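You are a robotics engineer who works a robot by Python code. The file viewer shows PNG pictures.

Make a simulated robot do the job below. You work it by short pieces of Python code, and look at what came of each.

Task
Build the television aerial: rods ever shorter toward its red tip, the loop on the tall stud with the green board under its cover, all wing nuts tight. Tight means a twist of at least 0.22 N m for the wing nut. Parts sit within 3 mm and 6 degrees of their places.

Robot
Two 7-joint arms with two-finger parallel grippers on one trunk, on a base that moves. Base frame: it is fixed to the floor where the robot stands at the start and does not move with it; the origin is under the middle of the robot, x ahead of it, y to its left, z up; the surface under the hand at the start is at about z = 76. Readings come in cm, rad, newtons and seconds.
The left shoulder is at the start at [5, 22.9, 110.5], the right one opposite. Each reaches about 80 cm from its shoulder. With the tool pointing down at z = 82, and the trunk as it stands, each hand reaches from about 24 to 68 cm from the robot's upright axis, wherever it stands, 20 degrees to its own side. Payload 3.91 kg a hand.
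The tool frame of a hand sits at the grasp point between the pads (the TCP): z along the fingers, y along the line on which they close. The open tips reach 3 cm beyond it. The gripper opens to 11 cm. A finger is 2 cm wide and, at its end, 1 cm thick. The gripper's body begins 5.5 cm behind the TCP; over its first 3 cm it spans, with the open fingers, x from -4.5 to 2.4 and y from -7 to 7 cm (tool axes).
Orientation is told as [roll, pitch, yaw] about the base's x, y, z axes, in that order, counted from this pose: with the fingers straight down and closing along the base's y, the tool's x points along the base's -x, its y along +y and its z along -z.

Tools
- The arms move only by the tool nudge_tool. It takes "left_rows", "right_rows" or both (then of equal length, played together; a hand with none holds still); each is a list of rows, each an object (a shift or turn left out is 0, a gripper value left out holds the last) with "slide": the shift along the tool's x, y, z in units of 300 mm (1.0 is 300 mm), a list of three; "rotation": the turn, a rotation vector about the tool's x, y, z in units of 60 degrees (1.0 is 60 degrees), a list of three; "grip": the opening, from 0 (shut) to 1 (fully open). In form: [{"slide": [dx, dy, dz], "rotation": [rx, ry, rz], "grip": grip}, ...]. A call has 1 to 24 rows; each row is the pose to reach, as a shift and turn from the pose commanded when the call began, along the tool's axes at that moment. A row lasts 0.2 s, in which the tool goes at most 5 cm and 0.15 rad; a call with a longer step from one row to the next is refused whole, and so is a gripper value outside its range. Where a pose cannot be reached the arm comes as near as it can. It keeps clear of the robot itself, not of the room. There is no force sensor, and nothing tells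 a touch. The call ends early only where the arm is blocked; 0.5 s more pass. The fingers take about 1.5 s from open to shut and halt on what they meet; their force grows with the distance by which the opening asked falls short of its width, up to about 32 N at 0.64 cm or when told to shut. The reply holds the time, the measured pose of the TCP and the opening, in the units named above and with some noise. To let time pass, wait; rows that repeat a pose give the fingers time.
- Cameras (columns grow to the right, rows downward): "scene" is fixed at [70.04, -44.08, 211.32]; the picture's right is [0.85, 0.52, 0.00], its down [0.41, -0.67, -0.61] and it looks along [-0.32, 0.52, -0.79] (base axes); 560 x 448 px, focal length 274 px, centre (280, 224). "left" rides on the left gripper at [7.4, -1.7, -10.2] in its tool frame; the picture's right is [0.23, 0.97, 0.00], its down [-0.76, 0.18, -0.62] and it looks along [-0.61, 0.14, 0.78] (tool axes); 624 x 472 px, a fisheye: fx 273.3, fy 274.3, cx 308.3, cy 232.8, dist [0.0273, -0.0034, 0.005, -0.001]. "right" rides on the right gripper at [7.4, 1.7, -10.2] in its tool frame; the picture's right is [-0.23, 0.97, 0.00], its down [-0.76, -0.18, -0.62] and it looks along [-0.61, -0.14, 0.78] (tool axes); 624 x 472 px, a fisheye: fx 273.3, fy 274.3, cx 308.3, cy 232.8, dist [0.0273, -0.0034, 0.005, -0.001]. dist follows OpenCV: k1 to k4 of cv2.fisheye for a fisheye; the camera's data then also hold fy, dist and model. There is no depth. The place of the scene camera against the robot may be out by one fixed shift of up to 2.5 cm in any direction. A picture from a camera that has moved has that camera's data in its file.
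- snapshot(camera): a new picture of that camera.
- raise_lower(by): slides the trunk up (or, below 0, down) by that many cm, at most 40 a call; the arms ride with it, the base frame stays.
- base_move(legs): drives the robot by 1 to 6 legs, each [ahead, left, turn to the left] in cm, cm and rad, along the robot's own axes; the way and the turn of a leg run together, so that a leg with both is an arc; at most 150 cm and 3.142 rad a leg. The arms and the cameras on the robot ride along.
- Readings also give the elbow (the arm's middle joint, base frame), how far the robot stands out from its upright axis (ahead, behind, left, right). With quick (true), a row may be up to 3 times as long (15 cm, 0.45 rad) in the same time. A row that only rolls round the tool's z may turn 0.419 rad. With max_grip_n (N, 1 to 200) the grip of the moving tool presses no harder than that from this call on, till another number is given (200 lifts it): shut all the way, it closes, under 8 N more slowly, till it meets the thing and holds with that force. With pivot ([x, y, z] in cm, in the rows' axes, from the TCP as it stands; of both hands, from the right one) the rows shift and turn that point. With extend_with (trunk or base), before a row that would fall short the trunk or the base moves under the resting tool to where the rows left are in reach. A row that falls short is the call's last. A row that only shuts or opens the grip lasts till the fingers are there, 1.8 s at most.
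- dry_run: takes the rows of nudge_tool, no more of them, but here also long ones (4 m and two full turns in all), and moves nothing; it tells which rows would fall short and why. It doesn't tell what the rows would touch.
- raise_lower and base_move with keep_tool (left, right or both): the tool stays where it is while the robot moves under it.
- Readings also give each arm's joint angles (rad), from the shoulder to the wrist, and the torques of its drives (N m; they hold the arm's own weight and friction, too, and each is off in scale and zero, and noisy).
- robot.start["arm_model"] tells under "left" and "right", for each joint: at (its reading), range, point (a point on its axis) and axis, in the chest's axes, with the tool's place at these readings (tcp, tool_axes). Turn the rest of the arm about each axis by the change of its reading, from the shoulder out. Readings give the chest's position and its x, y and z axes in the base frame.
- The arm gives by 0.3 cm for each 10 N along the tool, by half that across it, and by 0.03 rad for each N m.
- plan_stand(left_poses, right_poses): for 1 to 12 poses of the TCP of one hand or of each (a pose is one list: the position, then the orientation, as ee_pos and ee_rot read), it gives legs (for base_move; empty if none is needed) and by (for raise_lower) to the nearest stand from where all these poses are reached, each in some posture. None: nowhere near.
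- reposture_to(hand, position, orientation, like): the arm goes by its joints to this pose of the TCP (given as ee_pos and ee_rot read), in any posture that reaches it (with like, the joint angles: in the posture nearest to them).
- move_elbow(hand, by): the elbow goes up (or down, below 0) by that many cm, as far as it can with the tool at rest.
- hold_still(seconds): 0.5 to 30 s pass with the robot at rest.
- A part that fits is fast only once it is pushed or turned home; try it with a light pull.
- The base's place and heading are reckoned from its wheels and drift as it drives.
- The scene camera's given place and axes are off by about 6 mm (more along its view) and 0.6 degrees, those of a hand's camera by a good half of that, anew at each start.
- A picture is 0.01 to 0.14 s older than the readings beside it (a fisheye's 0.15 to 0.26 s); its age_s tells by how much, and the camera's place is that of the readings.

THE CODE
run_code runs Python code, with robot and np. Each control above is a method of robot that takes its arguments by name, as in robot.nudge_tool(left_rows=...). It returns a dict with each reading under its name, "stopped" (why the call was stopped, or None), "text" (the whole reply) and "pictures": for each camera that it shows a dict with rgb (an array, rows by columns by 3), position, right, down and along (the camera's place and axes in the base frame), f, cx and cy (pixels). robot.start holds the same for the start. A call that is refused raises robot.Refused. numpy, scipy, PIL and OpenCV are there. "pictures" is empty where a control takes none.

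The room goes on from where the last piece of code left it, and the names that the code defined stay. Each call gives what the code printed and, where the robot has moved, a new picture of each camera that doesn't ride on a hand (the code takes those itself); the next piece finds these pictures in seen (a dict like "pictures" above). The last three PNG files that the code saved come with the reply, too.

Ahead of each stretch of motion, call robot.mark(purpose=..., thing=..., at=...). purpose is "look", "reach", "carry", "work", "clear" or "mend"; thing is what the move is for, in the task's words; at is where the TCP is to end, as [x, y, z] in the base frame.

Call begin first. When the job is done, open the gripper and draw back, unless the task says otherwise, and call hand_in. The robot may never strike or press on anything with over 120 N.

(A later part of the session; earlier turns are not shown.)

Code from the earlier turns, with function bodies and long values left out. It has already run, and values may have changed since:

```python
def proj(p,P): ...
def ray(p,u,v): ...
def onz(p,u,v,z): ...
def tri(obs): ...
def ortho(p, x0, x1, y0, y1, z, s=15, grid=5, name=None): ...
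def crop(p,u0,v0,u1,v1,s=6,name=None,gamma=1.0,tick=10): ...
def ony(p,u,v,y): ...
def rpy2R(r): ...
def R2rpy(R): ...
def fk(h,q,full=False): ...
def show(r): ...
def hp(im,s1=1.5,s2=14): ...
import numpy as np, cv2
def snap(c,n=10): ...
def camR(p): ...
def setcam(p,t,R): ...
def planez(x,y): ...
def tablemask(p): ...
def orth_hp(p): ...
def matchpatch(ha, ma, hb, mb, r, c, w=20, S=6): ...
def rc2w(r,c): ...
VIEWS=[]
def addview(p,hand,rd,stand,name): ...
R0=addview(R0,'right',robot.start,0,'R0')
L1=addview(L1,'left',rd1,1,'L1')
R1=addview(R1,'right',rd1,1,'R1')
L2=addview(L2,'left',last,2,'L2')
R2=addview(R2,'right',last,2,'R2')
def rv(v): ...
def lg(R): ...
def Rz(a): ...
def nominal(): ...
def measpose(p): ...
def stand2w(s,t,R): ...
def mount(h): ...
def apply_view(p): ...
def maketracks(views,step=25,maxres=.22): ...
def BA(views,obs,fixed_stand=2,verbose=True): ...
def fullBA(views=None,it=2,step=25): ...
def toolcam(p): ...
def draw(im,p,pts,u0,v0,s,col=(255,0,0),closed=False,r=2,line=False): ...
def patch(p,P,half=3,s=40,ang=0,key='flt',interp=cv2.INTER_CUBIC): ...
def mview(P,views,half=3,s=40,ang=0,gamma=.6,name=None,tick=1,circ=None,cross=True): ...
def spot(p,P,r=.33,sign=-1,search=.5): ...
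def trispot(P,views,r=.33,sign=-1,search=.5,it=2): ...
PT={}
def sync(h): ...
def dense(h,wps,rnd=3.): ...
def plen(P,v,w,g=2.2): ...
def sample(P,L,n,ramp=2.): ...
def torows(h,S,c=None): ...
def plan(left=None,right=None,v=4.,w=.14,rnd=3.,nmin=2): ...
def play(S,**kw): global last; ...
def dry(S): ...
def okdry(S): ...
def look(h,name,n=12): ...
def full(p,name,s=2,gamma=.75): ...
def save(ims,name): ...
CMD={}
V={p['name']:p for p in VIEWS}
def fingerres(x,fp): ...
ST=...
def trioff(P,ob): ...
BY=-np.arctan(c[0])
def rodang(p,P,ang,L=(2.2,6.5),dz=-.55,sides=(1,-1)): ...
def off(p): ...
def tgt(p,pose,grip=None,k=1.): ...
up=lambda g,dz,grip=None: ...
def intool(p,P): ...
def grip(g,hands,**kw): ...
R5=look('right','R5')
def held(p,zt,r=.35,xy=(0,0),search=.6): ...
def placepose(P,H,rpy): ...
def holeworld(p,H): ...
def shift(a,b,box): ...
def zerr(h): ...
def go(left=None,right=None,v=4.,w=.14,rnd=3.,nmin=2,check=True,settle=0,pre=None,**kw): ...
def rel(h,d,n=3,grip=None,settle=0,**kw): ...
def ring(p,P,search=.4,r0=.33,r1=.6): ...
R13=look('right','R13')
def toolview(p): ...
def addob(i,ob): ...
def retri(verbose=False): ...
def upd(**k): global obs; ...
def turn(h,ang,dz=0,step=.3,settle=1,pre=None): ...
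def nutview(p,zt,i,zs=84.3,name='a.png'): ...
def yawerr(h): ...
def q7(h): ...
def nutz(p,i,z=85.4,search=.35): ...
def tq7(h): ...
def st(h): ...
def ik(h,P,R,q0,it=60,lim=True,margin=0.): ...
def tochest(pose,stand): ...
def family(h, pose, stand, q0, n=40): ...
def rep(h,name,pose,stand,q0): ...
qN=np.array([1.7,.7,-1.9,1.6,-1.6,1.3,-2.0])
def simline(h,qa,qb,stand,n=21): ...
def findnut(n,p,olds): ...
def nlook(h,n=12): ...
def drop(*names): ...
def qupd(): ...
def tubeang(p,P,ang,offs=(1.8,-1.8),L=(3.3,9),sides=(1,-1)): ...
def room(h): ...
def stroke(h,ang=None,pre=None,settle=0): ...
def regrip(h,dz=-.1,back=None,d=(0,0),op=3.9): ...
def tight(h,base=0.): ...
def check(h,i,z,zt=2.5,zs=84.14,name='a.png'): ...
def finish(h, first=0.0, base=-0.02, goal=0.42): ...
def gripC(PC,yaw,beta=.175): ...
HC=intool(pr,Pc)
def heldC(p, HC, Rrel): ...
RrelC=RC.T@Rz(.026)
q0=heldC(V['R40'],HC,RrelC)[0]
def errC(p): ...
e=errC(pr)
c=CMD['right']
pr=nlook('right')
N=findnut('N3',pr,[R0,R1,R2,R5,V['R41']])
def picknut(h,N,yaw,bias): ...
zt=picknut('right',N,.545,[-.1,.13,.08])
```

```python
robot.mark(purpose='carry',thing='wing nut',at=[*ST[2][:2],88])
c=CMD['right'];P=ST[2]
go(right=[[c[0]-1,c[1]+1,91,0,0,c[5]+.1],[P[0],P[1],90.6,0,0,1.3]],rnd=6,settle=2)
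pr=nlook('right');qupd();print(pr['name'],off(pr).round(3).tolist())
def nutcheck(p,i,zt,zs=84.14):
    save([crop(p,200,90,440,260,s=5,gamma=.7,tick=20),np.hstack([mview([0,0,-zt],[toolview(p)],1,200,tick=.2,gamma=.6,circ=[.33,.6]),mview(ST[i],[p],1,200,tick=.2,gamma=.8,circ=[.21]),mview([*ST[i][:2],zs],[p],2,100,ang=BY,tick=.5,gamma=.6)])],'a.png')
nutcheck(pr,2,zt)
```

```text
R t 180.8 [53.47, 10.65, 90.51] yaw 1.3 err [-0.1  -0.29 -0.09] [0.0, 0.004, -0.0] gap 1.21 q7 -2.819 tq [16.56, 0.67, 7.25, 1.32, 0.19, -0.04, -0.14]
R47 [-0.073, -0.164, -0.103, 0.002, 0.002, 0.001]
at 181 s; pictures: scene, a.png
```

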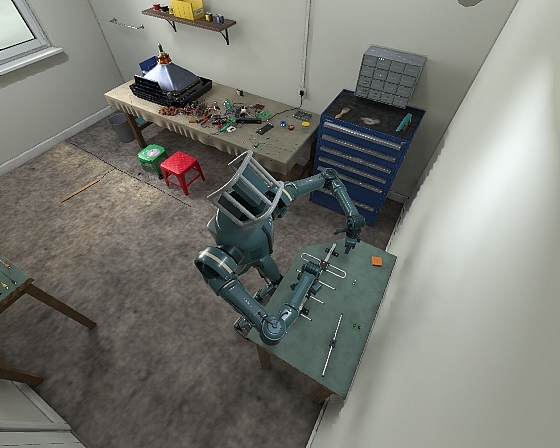

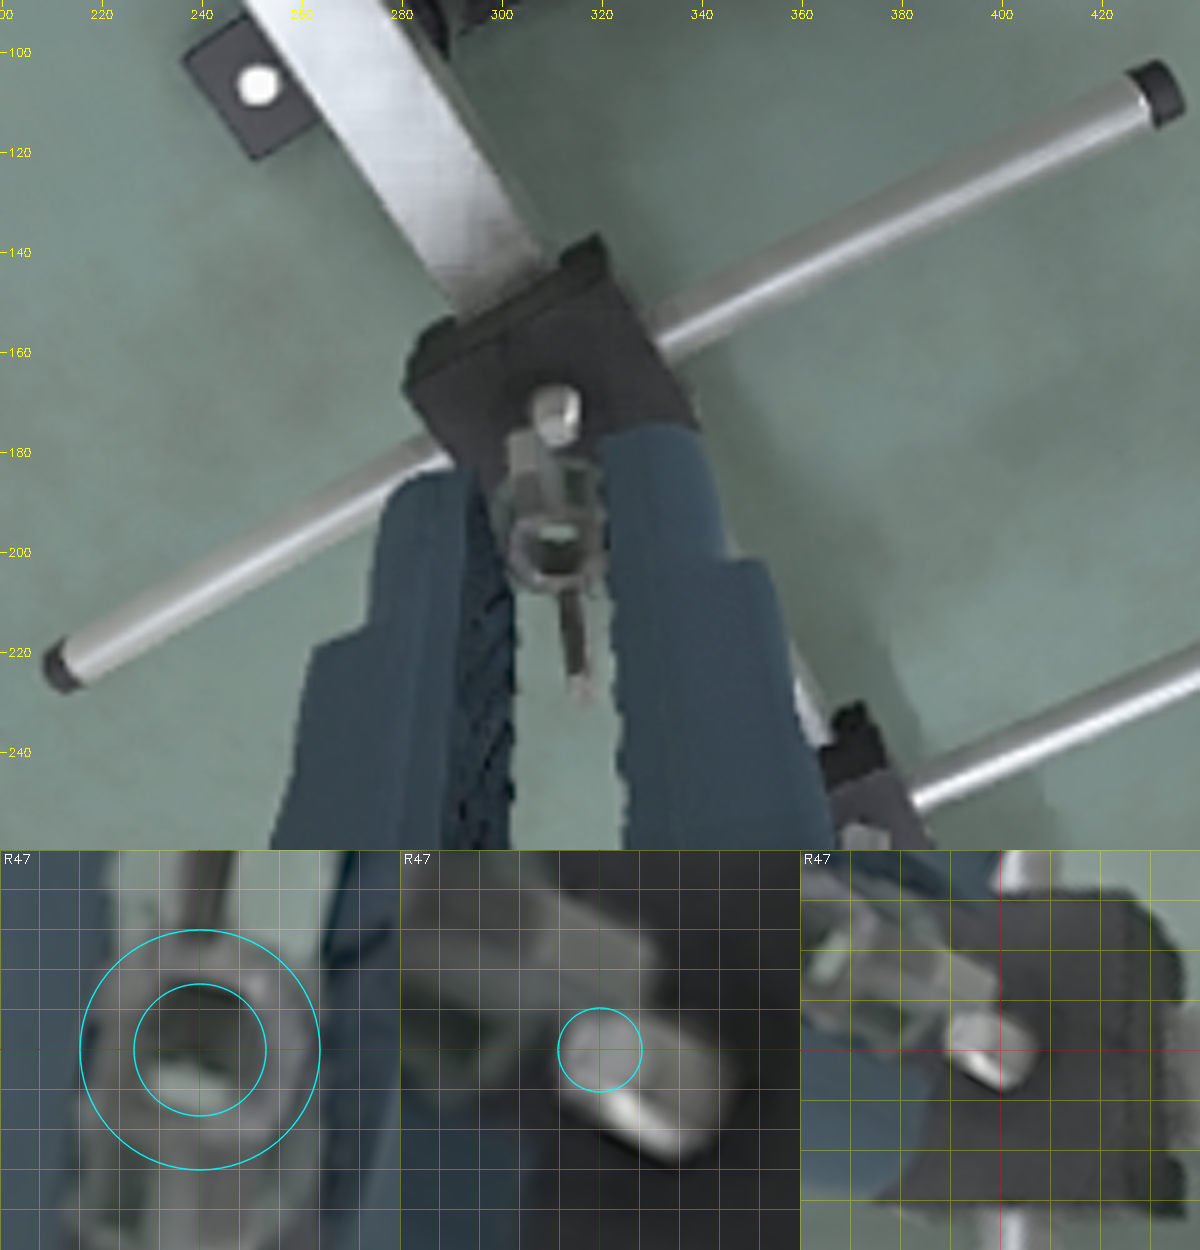

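```python
def setnut(h,i,HN,yaw,bias):
    g=list(placepose([*ST[i][:2],ST[i][2]+.28],HN,[0,0,yaw])+np.r_[bias,0,0,0])
    go(**{h:[g]},v=1,settle=2)
    for k in range(4):
        p=nlook(h);qupd();e=holeworld(p,HN)-ST[i];print(p['name'],e);VIEWS.pop()
        if np.hypot(*e[:2])<.09: break
        rel(h,[-e[0]*.75,-e[1]*.75,min(0,.17-e[2])],2,settle=2)
    else: raise RuntimeError('not centred')
    rel(h,[-e[0]*.5,-e[1]*.5,-e[2]-.5],3,settle=2)
    p=nlook(h);qupd();e=holeworld(p,HN)-ST[i];print(p['name'],e,off(p).round(3).tolist(),nutz(p,i,ST[i][2]+.4));nutview(p,HN[2]-.8,i,ST[i][2]-.83);VIEWS.pop()
    return e
HN=np.array([-.02,0,3.31])
e=setnut('right',2,HN,1.4,[.04,.1,.08])
```

```text
R t 182.3 [53.48, 10.78, 88.38] yaw 1.4 err [-0.13 -0.23 -0.19] [0.004, -0.001, 0.004] gap 1.21 q7 -2.925 tq [17.42, 0.54, 7.07, 1.75, 0.11, 0.0, -0.06]
R48 [ 0.05 -0.03  0.17]
R t 183.3 [53.56, 10.85, 87.89] yaw 1.4 err [-0.02 -0.18 -0.  ] [0.006, -0.0, 0.004] gap 1.21 q7 -2.927 tq [16.35, 1.63, 6.1, 0.66, -0.11, 0.36, -0.09]
R49 [-0.01 -0.04 -0.29] [-0.024, -0.165, 0.018, -0.0, -0.005, 0.004] (np.float64(85.315), [0.005, -0.002], 215)
at 183 s; pictures: scene, a.png
```

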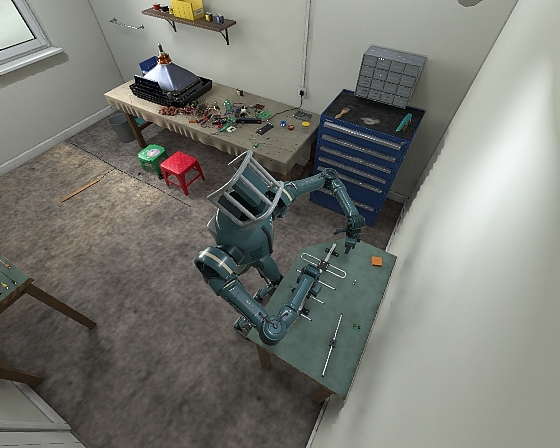

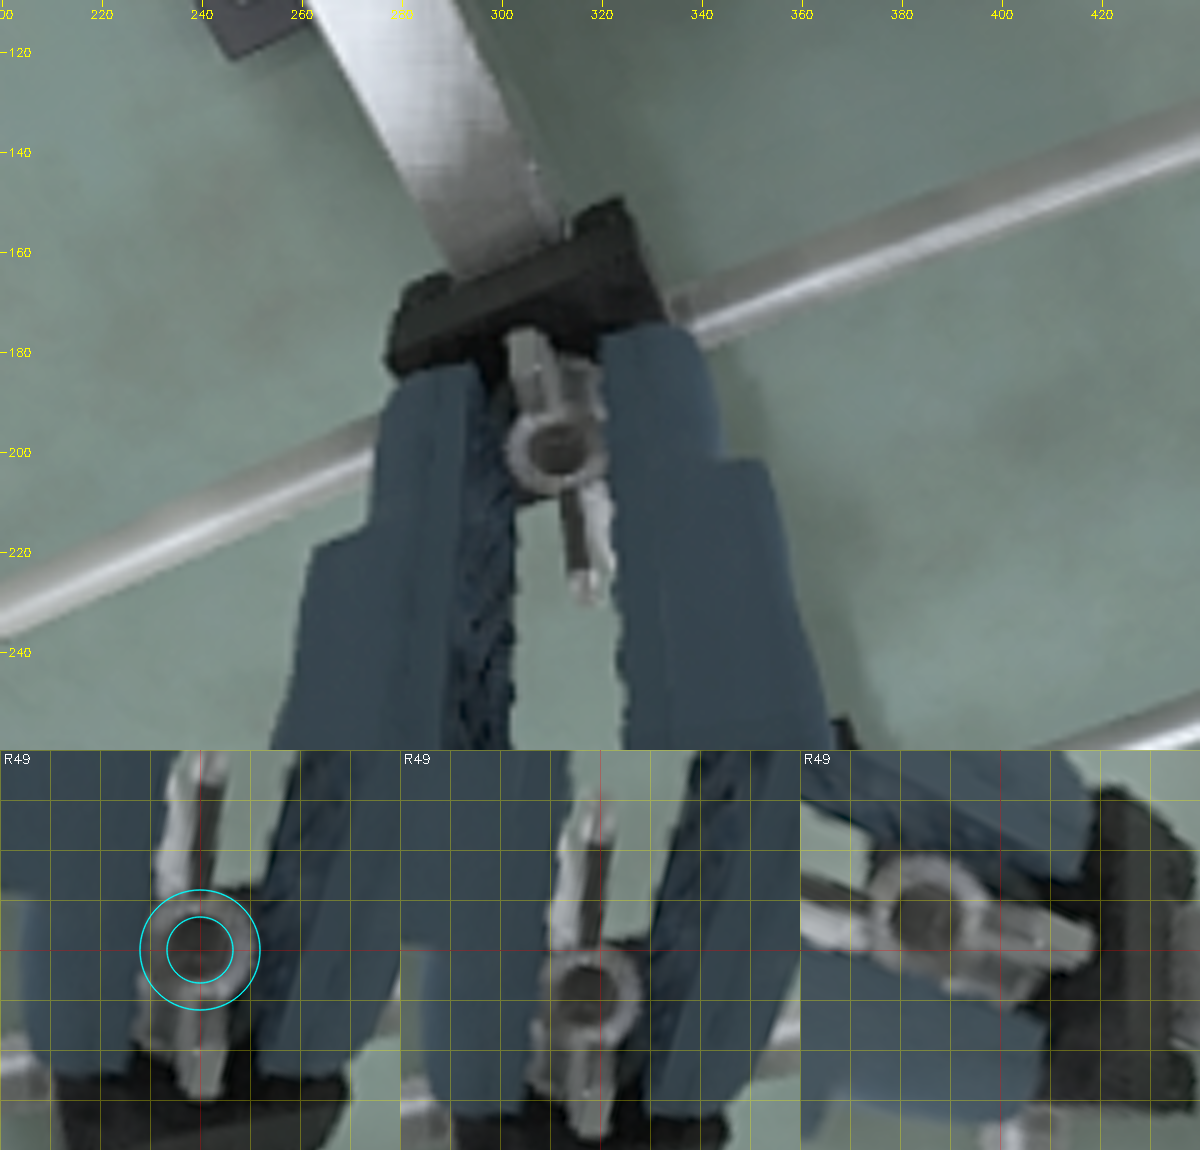

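```python
robot.mark(purpose='work',thing='wing nut',at=[*ST[2][:2],87.5])
stroke('right',settle=1);p=check('right',2,85.25,name='b.png')
assert tight('right')<.15 and nutz(p,2,85.25)[0]<85.32
regrip('right',dz=-.06);stroke('right')
assert tight('right')<.15
regrip('right',dz=-.1);stroke('right',settle=1);p=check('right',2,85.05)
```

```text
R t 186.9 [53.58, 10.93, 87.83] yaw -4.47 err [-0.   -0.1  -0.06] [-0.004, 0.002, 0.003] gap 1.2 q7 2.812 tq [16.58, -1.17, 7.34, 2.26, -0.36, -0.17, 0.02]
R50 nut (np.float64(85.317), [-0.02, -0.001], 210) T-stud [-0.    0.02  2.95]
R t 191.9 [53.58, 10.89, 87.69] yaw 1.3 err [-0.   -0.14 -0.14] [0.001, -0.001, 0.003] gap 1.26 q7 -2.812 tq [16.92, 0.12, 7.07, 1.38, 0.19, 0.06, -0.1]
R t 195.5 [53.56, 10.92, 87.64] yaw -4.46 err [-0.02 -0.11 -0.19] [-0.001, -0.003, -0.003] gap 1.25 q7 2.808 tq [16.08, -1.52, 7.0, 3.02, 0.11, -0.15, -0.04]
R t 200.3 [53.59, 11.01, 87.67] yaw 1.3 err [ 0.01 -0.02 -0.06] [0.003, -0.003, 0.005] gap 1.27 q7 -2.815 tq [17.81, 0.53, 7.06, 1.13, 0.16, 0.17, -0.02]
R t 203.9 [53.54, 11.0, 87.62] yaw -4.45 err [-0.04 -0.03 -0.11] [0.005, -0.003, 0.002] gap 1.26 q7 2.803 tq [17.47, 0.19, 7.87, 3.0, -0.14, 0.38, -0.01]
R51 nut (np.float64(85.214), [-0.093, -0.004], 193) T-stud [-0.12  0.21  2.64]
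at 204 s; pictures: scene, b.png, a.png
```

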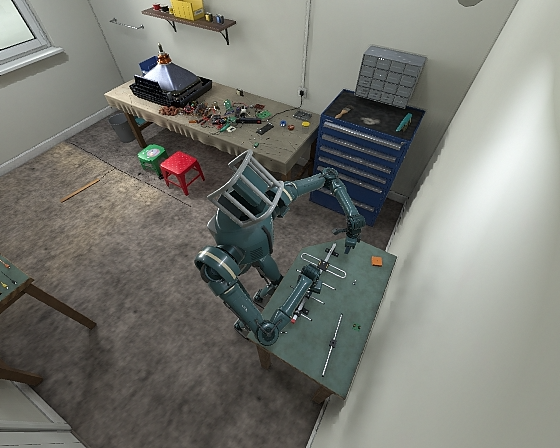

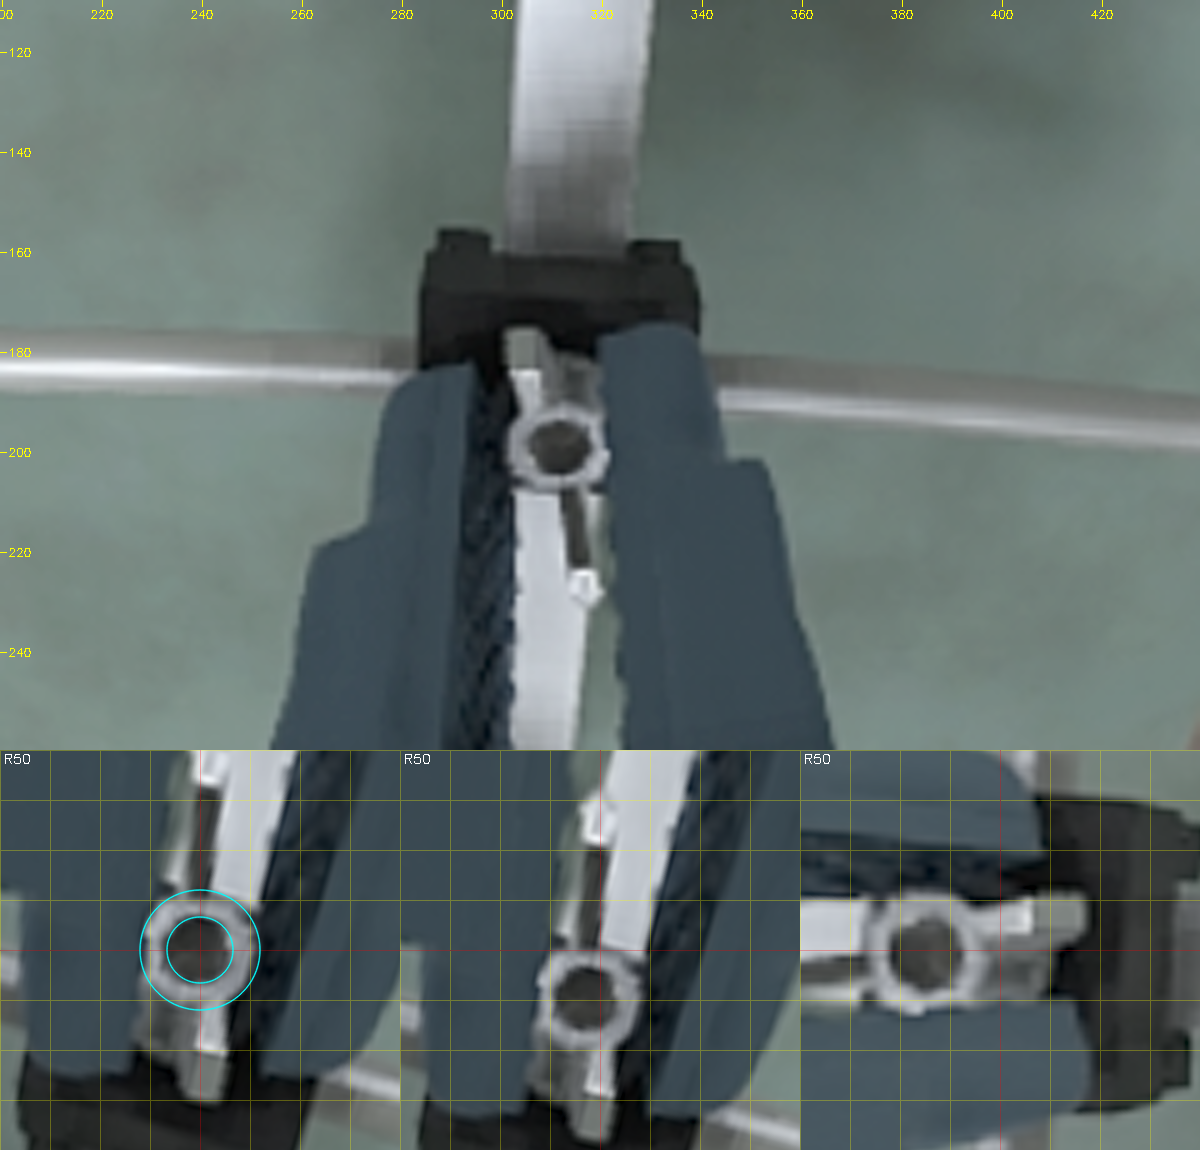

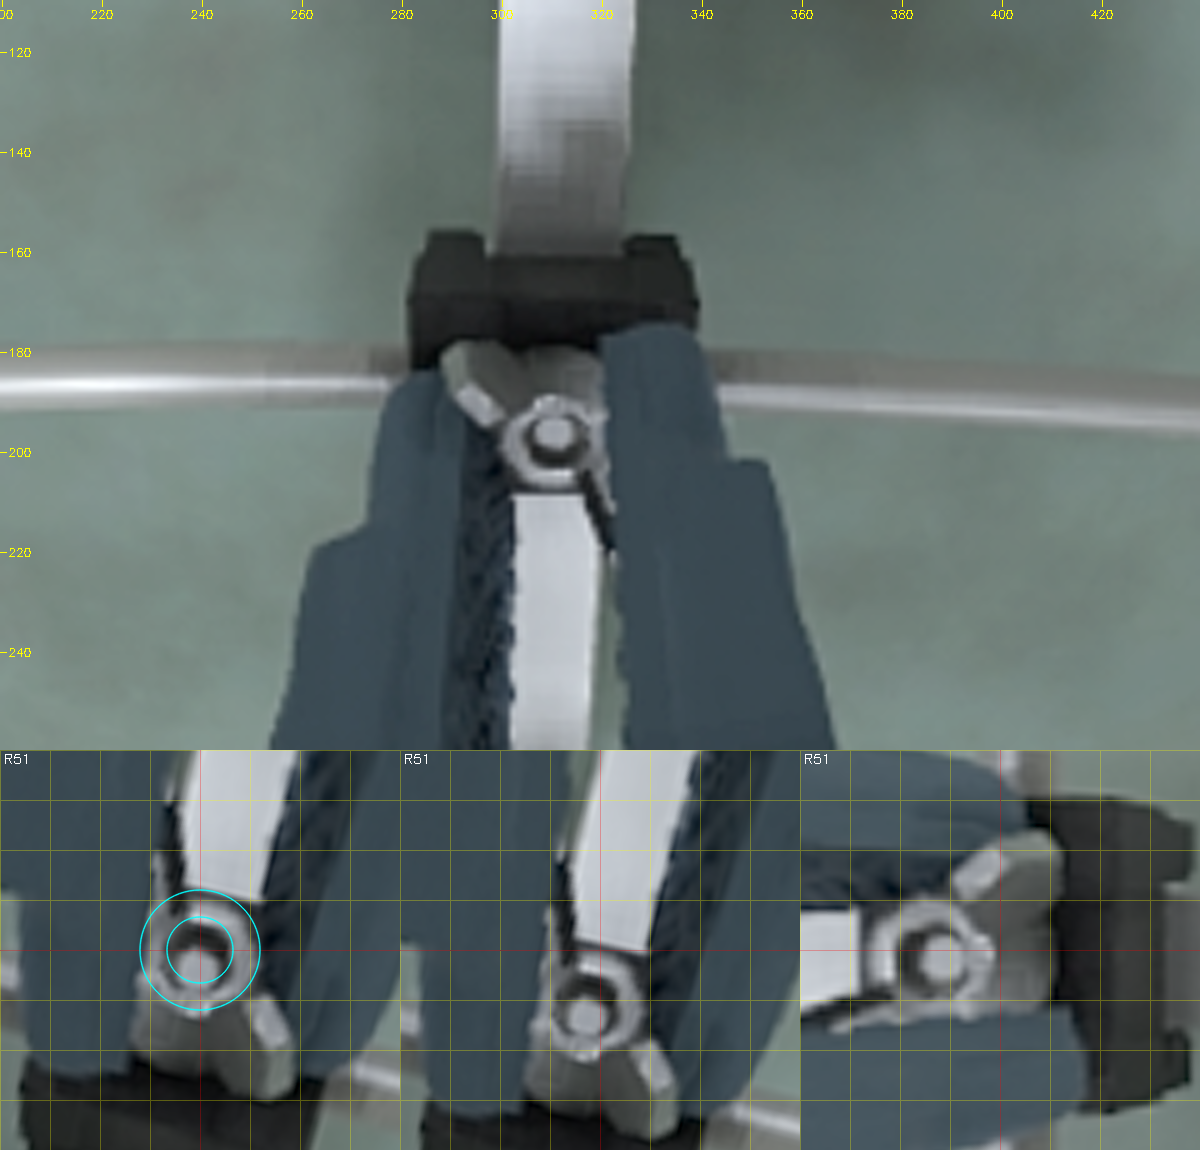

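```python
regrip('right',dz=-.1,d=(0,-.03))
done=finish('right',4.6,goal=.5)
if not done:
    regrip('right',dz=-.05,back=2.8);done=finish('right',goal=.5)
print(done)
last=robot.hold_still(seconds=.5);st('right');p=check('right',2,84.95)
```

```text
R t 208.5 [53.61, 11.02, 87.48] yaw 1.3 err [ 0.03  0.02 -0.15] [0.005, -0.001, 0.007] gap 1.3 q7 -2.815 tq [16.95, 0.59, 7.42, 0.73, 0.07, 0.02, -0.09]
R t 212.0 [53.61, 10.87, 87.43] yaw -3.3 err [ 0.03 -0.13 -0.2 ] [-0.003, 0.0, -0.0] gap 1.3 q7 1.71 tq [20.76, -2.14, 9.57, 4.03, 0.23, -0.17, -0.05]
R t 212.9 [53.6, 10.85, 87.43] yaw -3.9 err [ 0.02 -0.15 -0.2 ] [0.001, -0.001, 0.001] gap 1.3 q7 2.285 tq [21.55, -1.38, 10.73, 4.31, -0.04, 0.05, -0.05]
R t 213.9 [53.59, 10.86, 87.43] yaw -4.5 err [ 0.01 -0.14 -0.2 ] [-0.008, 0.004, -0.006] gap 1.29 q7 2.861 tq [21.67, -3.27, 11.27, 4.54, -0.27, -0.66, -0.01]
R t 218.0 [53.6, 10.96, 87.57] yaw -1.7 err [ 0.02 -0.04 -0.01] [0.002, -0.005, 0.004] gap 1.16 q7 0.155 tq [14.87, -0.09, 6.33, 1.45, 0.11, -0.34, -0.16]
R t 218.9 [53.62, 10.96, 87.57] yaw -2.3 err [ 0.04 -0.04 -0.01] [-0.002, -0.006, 0.008] gap 1.16 q7 0.735 tq [14.87, -0.84, 6.77, 2.73, 0.28, -0.62, 0.17]
R t 219.6 [53.62, 10.96, 87.57] yaw -2.6 err [ 0.04 -0.04 -0.01] [-0.003, -0.005, 0.011] gap 1.16 q7 1.025 tq [14.36, -1.45, 5.73, 2.2, 0.37, -0.58, 0.36]
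R t 220.1 [53.62, 10.96, 87.57] yaw -2.74 err [ 0.04 -0.04 -0.01] [-0.001, -0.007, 0.017] gap 1.16 q7 1.162 tq [13.61, -1.0, 6.16, 2.31, 0.19, -0.67, 0.63]
True
R t 220.6 [53.62, 10.96, 87.57] yaw -2.74 err [ 0.04 -0.04 -0.01] [-0.003, -0.007, 0.011] gap 1.17 q7 1.166 tq [13.9, -0.8, 6.21, 2.59, 0.07, -0.84, 0.44]
R52 nut (np.float64(85.013), [0.001, -0.005], 89) T-stud [-0.04  0.    2.7 ]
at 221 s; pictures: scene, a.png
```

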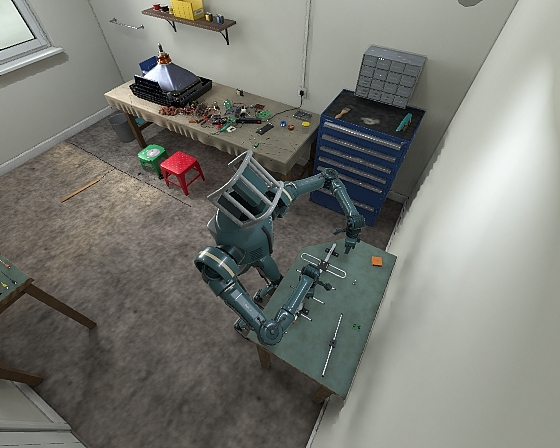

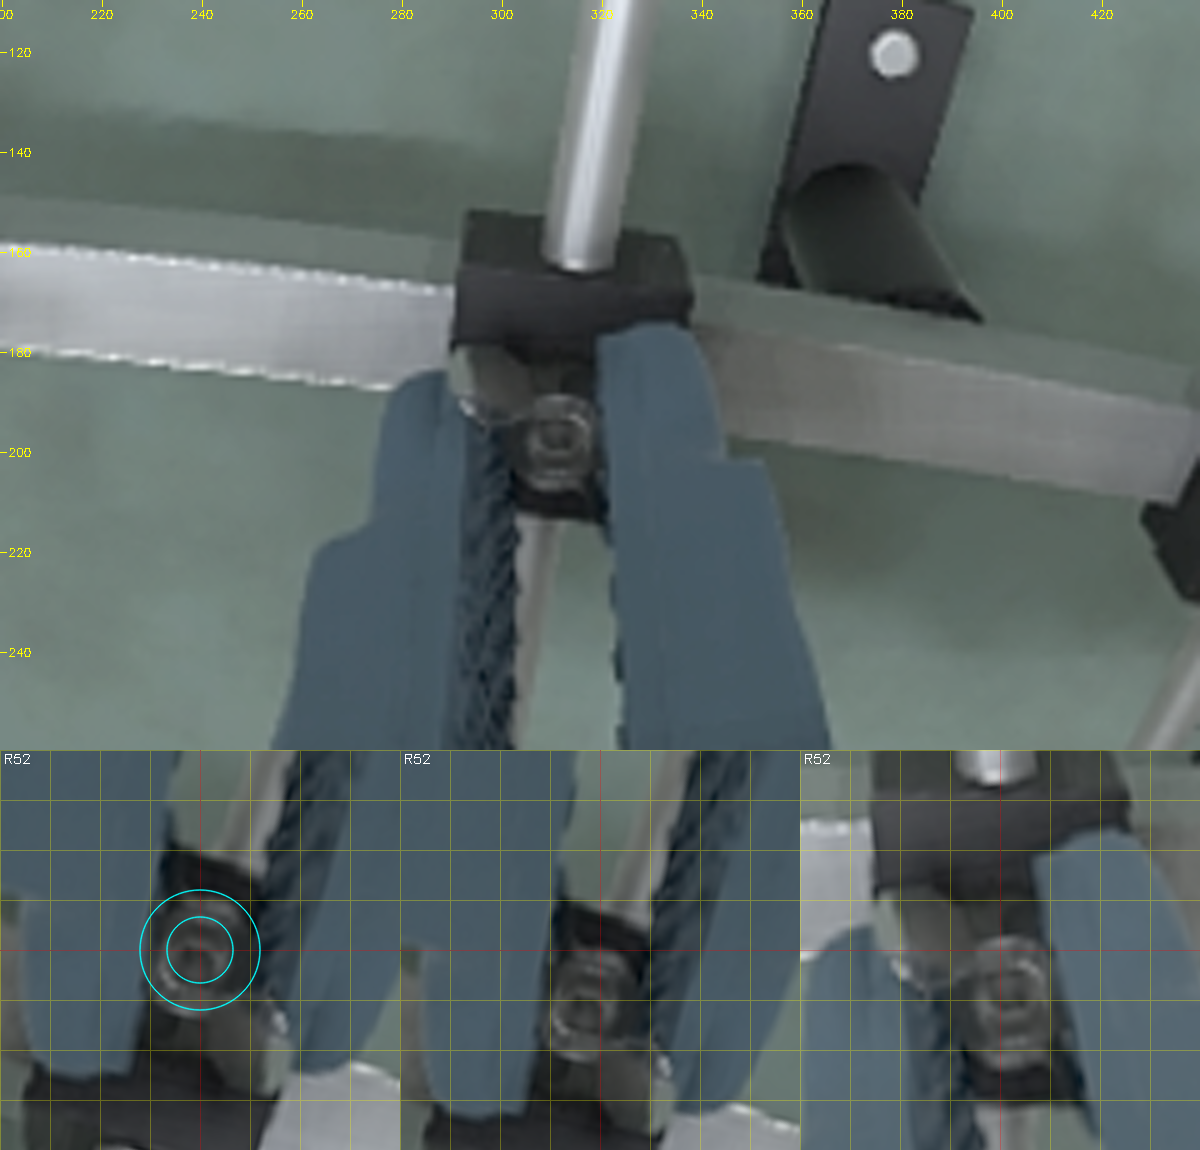

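```python
poses=[('board',[80.6,12.1,79.05,0,0,.19]),('boardup',[80.6,12.1,85,0,0,.19]),('A',[73.94,-1,80.2,0,0,1.7]),('Aup',[73.94,-1,88,0,0,1.7]),('cover',[76.7,51.6,79.7,0,0,.4]),('s4',[53.06,29.9,87.2,0,0,.03]),('s4hi',[53.06,29.9,92.5,0,0,.03]),('s4n',[53.06,29.9,89.5,0,0,4.5]),('s5',[52.8,39.3,87.5,0,0,0]),('s5hi',[52.8,39.3,92,0,0,0]),('N4',[70.9,32.8,79.25,0,0,1.47]),('N5',[52,49.1,79.25,0,0,1.6])]
for th in(-.22,-.27):
  print('heading',th)
  for n,p in poses:
    q0=qN.copy();q0[6]+=p[5]-.0
    F=family('left',p,(17.8,9.78,th,116.6),q0)
    print(' ',n,len(F),F[len(F)//2].round(2) if F else '')
print(robot.plan_stand(left_poses=[[*p[:5],(p[5]+np.pi)%(2*np.pi)-np.pi] for n,p in poses])['text'])
```

```text
heading -0.22
  board 27 [ 1.21  0.19 -1.44  0.64 -1.83  1.32 -2.28]
  boardup 28 [ 1.3   0.28 -1.44  0.81 -1.8   1.43 -2.2 ]
  A 27 [ 1.24 -0.04 -1.54  0.67 -1.82  1.34 -0.49]
  Aup 28 [ 1.36  0.04 -1.51  0.86 -1.76  1.47 -0.4 ]
  cover 32 [ 0.91  1.01 -1.05  0.95 -1.81  1.33 -2.64]
  s4 29 [ 0.94  1.29 -1.32  2.34 -1.94  1.44 -1.84]
  s4hi 27 [ 1.22  1.33 -1.41  2.4  -1.76  1.51 -1.83]
  s4n 29 [ 1.07  1.31 -1.37  2.37 -1.86  1.46  2.64]
  s5 39 [ 0.5   1.63 -0.94  2.31 -1.83  1.21 -2.18]
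  s5hi 38 [ 0.69  1.69 -0.97  2.36 -1.7   1.31 -2.21]
  N4 32 [ 0.9   0.96 -1.2   1.52 -1.93  1.36 -0.92]
  N5 45 [-0.03  1.75 -0.82  2.04 -1.82  0.74 -0.82]
heading -0.27
  board 27 [ 1.2   0.31 -1.45  0.76 -1.82  1.32 -2.21]
  boardup 29 [ 1.29  0.38 -1.44  0.92 -1.79  1.43 -2.14]
  A 27 [ 1.24  0.07 -1.55  0.79 -1.81  1.34 -0.42]
  Aup 29 [ 1.36  0.14 -1.52  0.96 -1.75  1.47 -0.34]
  cover 33 [ 0.87  1.1  -1.07  1.01 -1.75  1.29 -2.62]
  s4 31 [ 0.85  1.37 -1.24  2.38 -1.94  1.41 -1.83]
  s4hi 30 [ 1.14  1.42 -1.34  2.44 -1.76  1.49 -1.82]
  s4n 30 [ 0.98  1.39 -1.3   2.41 -1.87  1.44  2.65]
  s5 37 [ 0.67  1.72 -1.15  2.34 -1.83  1.15 -2.17]
  s5hi 37 [ 0.86  1.78 -1.17  2.39 -1.7   1.27 -2.22]
  N4 34 [ 0.82  1.03 -1.13  1.57 -1.94  1.36 -0.91]
  N5 47 [ 0.03  1.82 -0.96  2.05 -1.82  0.64 -0.79]
legs: [[-7.5, 0.0, 0.0], [0.0, 0.0, -1.047]]
by: -10.0
at 221 s; pictures: scene
```

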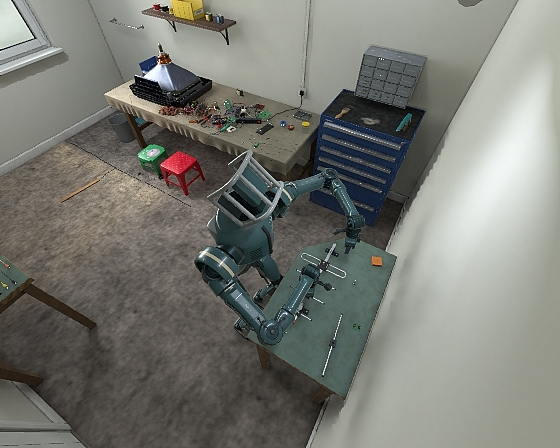

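```python
def emul(h,seq,th,dx=0,dz=0,lead=[]):
    c=np.array([17.8,9.78,0]);S=[np.r_[p,3.] for p in lead]
    for p in seq:
        P=Rz(-th)@(np.array(p[:3],float)-c-[dx,0,dz])+c;S.append(np.r_[P,p[3],p[4],p[5]-th,3.])
    return robot.dry_run(**{h+'_rows':torows(h,S)})['text']
B_=[80.6,12.1];s4=[53.06,29.9];s5=[52.8,39.3];A_=[73.94,-1]
seqR=[[*A_,88,0,0,-1.44],[*A_,80.2,0,0,-1.44],[*A_,92,0,0,-1.44],[*s5,92,0,0,.03],[*s5,86.4,0,0,.03],[*s5,92,0,0,.03],[*B_,86,0,0,.19],[*B_,79.05,0,0,.19],[*B_,90,0,0,.19],[*s4,92,0,0,.03],[*s4,87.1,0,0,.03]]
c=CMD['right'];lead=[[c[0],c[1],94,0,0,c[5]]]
for th,dx in((.3,0),(.36,0),(.42,0),(.42,-1.5)): print('R',th,dx,emul('right',seqR,th,dx,lead=lead))
seqL=[[*s4,93,0,0,.03],[*s4,88,0,0,.03],[*s4,93,0,0,.03],[70.9,32.8,86,0,0,1.47],[70.9,32.8,79.25,0,0,1.47],[70.9,32.8,90,0,0,1.47],[*s4,92,0,0,3],[*s4,89.5,0,0,4.9],[*s4,89.5,0,0,2.5],[52,49.1,90,0,0,1.6],[52,49.1,79.25,0,0,1.6],[52,49.1,90,0,0,1.6],[*s5,88,0,0,3]]
for th,dx in((.3,0),(.36,0),(.42,0),(.42,-1.5)): print('L',th,dx,emul('left',seqL,th,dx))
print('cover now',emul('left',[[76.7,51.6,86,0,0,.4],[76.7,51.6,79.7,0,0,.4]],0))
for th in(.3,.36,.42):
    for n,p in(('s5',[*s5,86.4,0,0,.03]),('s5hi',[*s5,92,0,0,.03]),('board',[*B_,79.05,0,0,.19])):
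        F=family('right',p,(17.8,9.78,th,116.6),[1.4,0,-1.5,1,-1.7,1.4,-1.6]);print(th,n,len(F),F[len(F)//2].round(2) if F else '')
```

```text
R 0.3 0 every row is in reach
R 0.36 0 every row is in reach
R 0.42 0 every row is in reach
R 0.42 -1.5 every row is in reach
L 0.3 0 left hand would fall short: row 1, 3, 4, 5, 6, 7, 8, 9, 10 (row 1: the arm would meet the other arm; short by 1.3 cm and 0.035 rad; another posture of the arm reaches the last pose; with extend_with the robot looks for a place from which the rows are in reach)
L 0.36 0 left hand would fall short: row 1, 2, 3, 4, 5, 6, 7, 8, 9, 10 (row 1: the arm would meet the other arm; short by 3.5 cm and 0.087 rad; another posture of the arm reaches the last pose; with extend_with the robot looks for a place from which the rows are in reach)
L 0.42 0 left hand would fall short: row 1, 2, 3, 4, 5, 6, 7, 8, 9, 10 (row 1: the arm would meet the other arm; short by 5.8 cm and 0.157 rad; another posture of the arm reaches the last pose; with extend_with the robot looks for a place from which the rows are in reach)
L 0.42 -1.5 left hand would fall short: row 1, 2, 3, 4, 5, 6, 7, 8, 9, 10 (row 1: the arm would meet the other arm; short by 6.0 cm and 0.157 rad; another posture of the arm reaches the last pose; with extend_with the robot looks for a place from which the rows are in reach)
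cover now every row is in reach
0.3 s5 13 [ 1.28 -0.35 -1.58  0.93 -1.85  1.49 -1.57]
0.3 s5hi 15 [ 1.42 -0.33 -1.58  1.   -1.71  1.53 -1.53]
0.3 board 27 [ 1.23  0.21 -1.5   0.65 -1.78  1.31 -2.57]
0.36 s5 21 [ 1.28 -0.26 -1.57  1.02 -1.85  1.49 -1.51]
0.36 s5hi 21 [ 1.43 -0.25 -1.57  1.09 -1.71  1.54 -1.48]
0.36 board 28 [ 1.21  0.34 -1.5   0.8  -1.78  1.31 -2.5 ]
0.42 s5 26 [ 1.33 -0.18 -1.63  1.11 -1.77  1.45 -1.45]
0.42 s5hi 26 [ 1.47 -0.16 -1.63  1.17 -1.64  1.49 -1.41]
0.42 board 29 [ 1.17  0.46 -1.41  0.92 -1.85  1.33 -2.44]
at 221 s; pictures: scene
```

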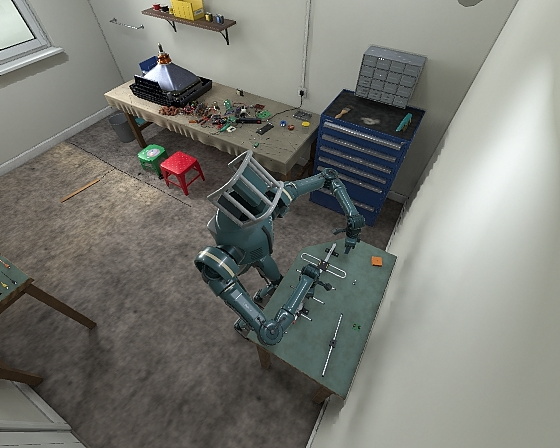

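```python
def ortho2(p,x0,x1,y0,y1,z,s=8):
    return ortho(p,x0,x1,y0,y1,z,s=s,grid=5)
save([ortho2(V['R28'],78,98,-100,-20,0,14),ortho2(V['R3'],78,98,-100,-20,0,14),ortho2(V['L3'],75,95,60,140,0,14),ortho2(V['L5'],75,95,60,140,0,14)],'a.png')
save([ortho(V['R38'],83,91,-20,30,76.03,s=24,grid=2),ortho(V['L10'],83,91,10,60,76.03,s=24,grid=2)],'b.png')
pl=snap('left',6);pr=snap('right',6);sc=snap('scene',6)
save(np.hstack([crop(sc,330,195,385,265,s=10,gamma=.6),crop(V['R5'],520,195,624,335,s=5,gamma=.6)]),'c.png')
```

```text
at 221 s; pictures: a.png, b.png, c.png
```

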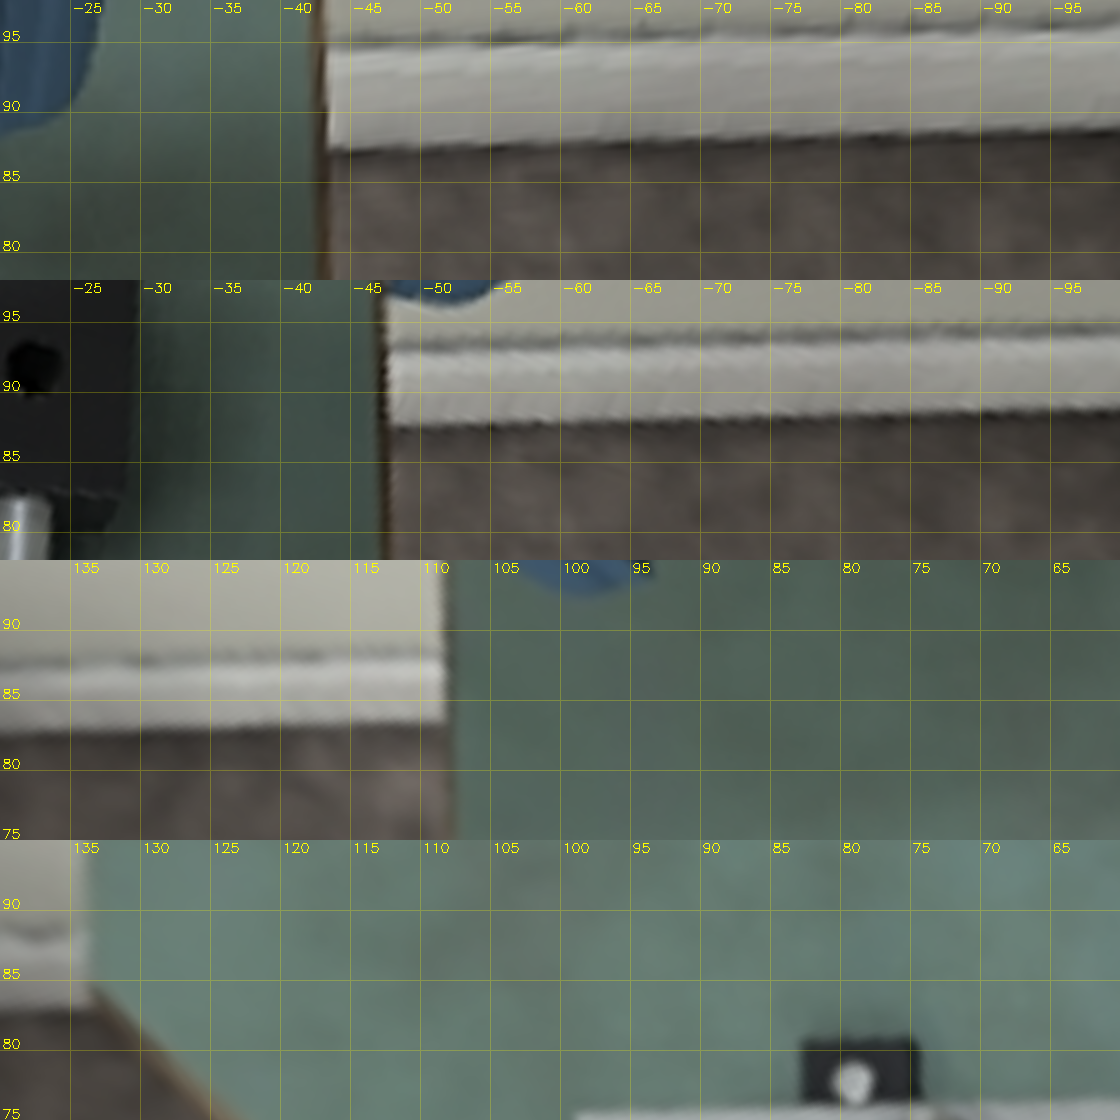

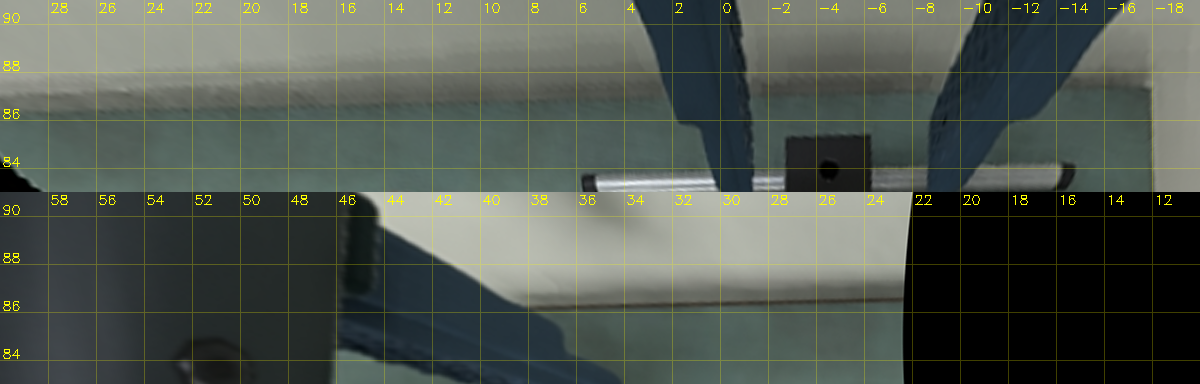

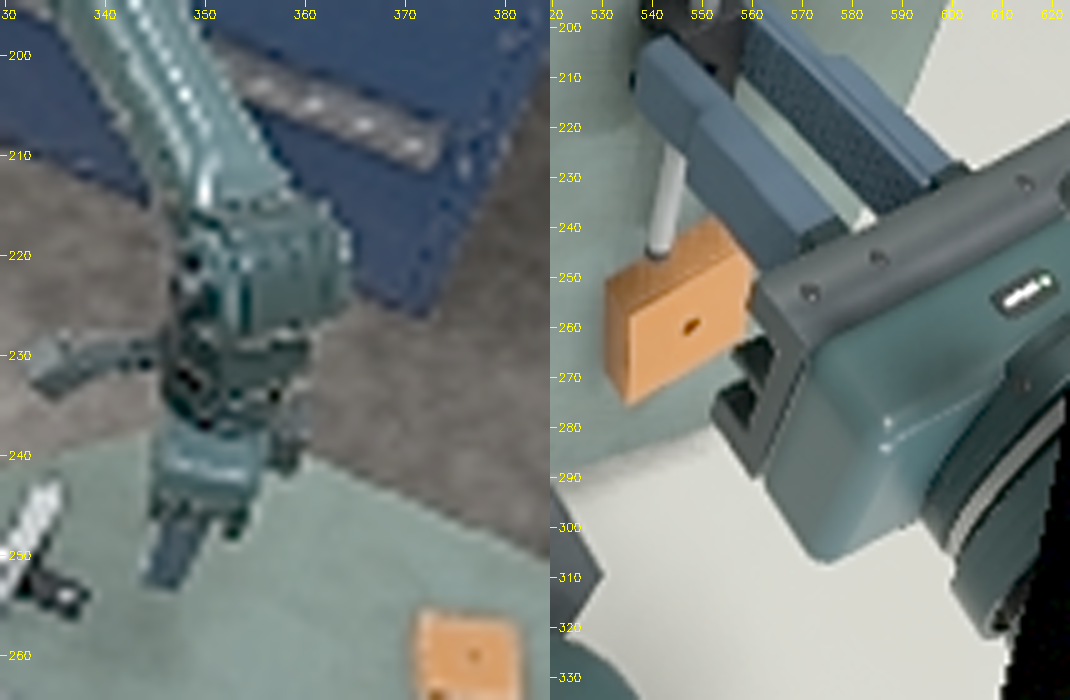

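```python
robot.mark(purpose='clear',thing='wing nut',at=[*ST[2][:2],92])
grip(3.9,['right'])
c=CMD['right'];PA=PT['A'];PV=PT['cover']
robot.mark(purpose='reach',thing='longest rod (right hand) and cover (left hand)',at=[*PA[:2],80.2])
go(right=[[c[0],c[1],91.5,0,0,c[5]+.1,3.9],[PA[0]-2,PA[1]+1,90,0,0,-1.5,4.8],[PA[0],PA[1],84.5,0,0,-1.441,4.8]],left=[[PV[0]-1,PV[1]-.6,88,0,0,.4,7],[PV[0],PV[1],84,0,0,.4,7]],rnd=[2.5,3],settle=2)
pl=nlook('left');pr=nlook('right');upd()
X,e=trispot(PT['A'],[R0,R1,R2,L1,L2,R13,V['R38'],pr],r=.35,search=.4);PA=spot(pr,X,.35)[0];aA=rodang(pr,PA,1.7,(2.2,8));print(pr['name'],X,PA,aA,off(pr).round(3).tolist())
X,e=trispot(PT['cover'],[R0,R1,R2,L1,L2,V['R5'],pl],r=.35,search=.4);PV=spot(pl,X,.35)[0];print(pl['name'],X,e,PV,planez(*X[:2]),off(pl).round(3).tolist())
save(np.hstack([mview(PV,[pl],3.2,100,ang=.4,tick=.5,gamma=1),mview(PA,[pr],3.2,100,ang=aA[0]-np.pi,tick=.5)]),'a.png');full(pl,'b.png')
```

```text
R t 221.3 [53.52, 10.98, 87.42] yaw -2.74 err [-0.06 -0.02 -0.16] [0.006, -0.003, 0.001] gap 3.88 q7 1.171 tq [16.1, 0.12, 6.98, 2.76, 0.08, 0.02, -0.05]
L t 224.3 [76.72, 51.52, 83.84] yaw 0.4 err [ 0.04 -0.04 -0.16] [0.001, -0.002, 0.0] gap 6.99 q7 -2.71 tq [14.83, 2.45, 4.25, 0.4, 0.03, -0.05, 0.07]
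R t 224.3 [74.13, -1.06, 84.2] yaw -1.44 err [ 0.19 -0.07 -0.3 ] [-0.001, 0.004, 0.005] gap 4.82 q7 -0.911 tq [21.68, 0.54, 6.13, 0.98, 0.07, -0.09, -0.09]
obs 3239 median err 0.71 plane [76.0032, 0.0005, -0.0002] sd 0.055 d rms [0.041, 0.05, 0.0529, 0.0006, 0.0006, 0.0009]
L [0.0804, -0.2039, -0.0081, 0.0033, -0.0026, 0.0016] [0.0206, 0.0136, 0.0536, 0.0004, 0.0005, 0.0006]
R [0.1904, -0.0696, 0.0255, 0.0019, -0.0034, 0.0027] [0.0173, 0.0122, 0.0526, 0.0003, 0.0003, 0.0006]
{0: [-0.0223, 0.1217, -0.0006], 1: [-0.048, -0.01, 0.0002]}
R53 [73.95 -0.96 77.9 ] [73.95 -0.95 77.9 ] (np.float64(1.6987917653067721), np.float64(-0.004157685251147279), 48, np.float64(0.00807501693677235)) [0.041, -0.115, -0.348, -0.004, 0.0, 0.005]
L16 [76.68 51.54 77.68] [[-0.01, 0.0], [-0.03, -0.01], [-0.01, 0.02], [-0.05, 0.03], [-0.02, -0.01], [0.0, 0.05], [0.01, -0.01]] [76.69 51.53 77.68] 76.00551957502364 [-0.019, -0.042, -0.166, -0.0, -0.001, -0.0]
at 224 s; pictures: scene, a.png, b.png
```

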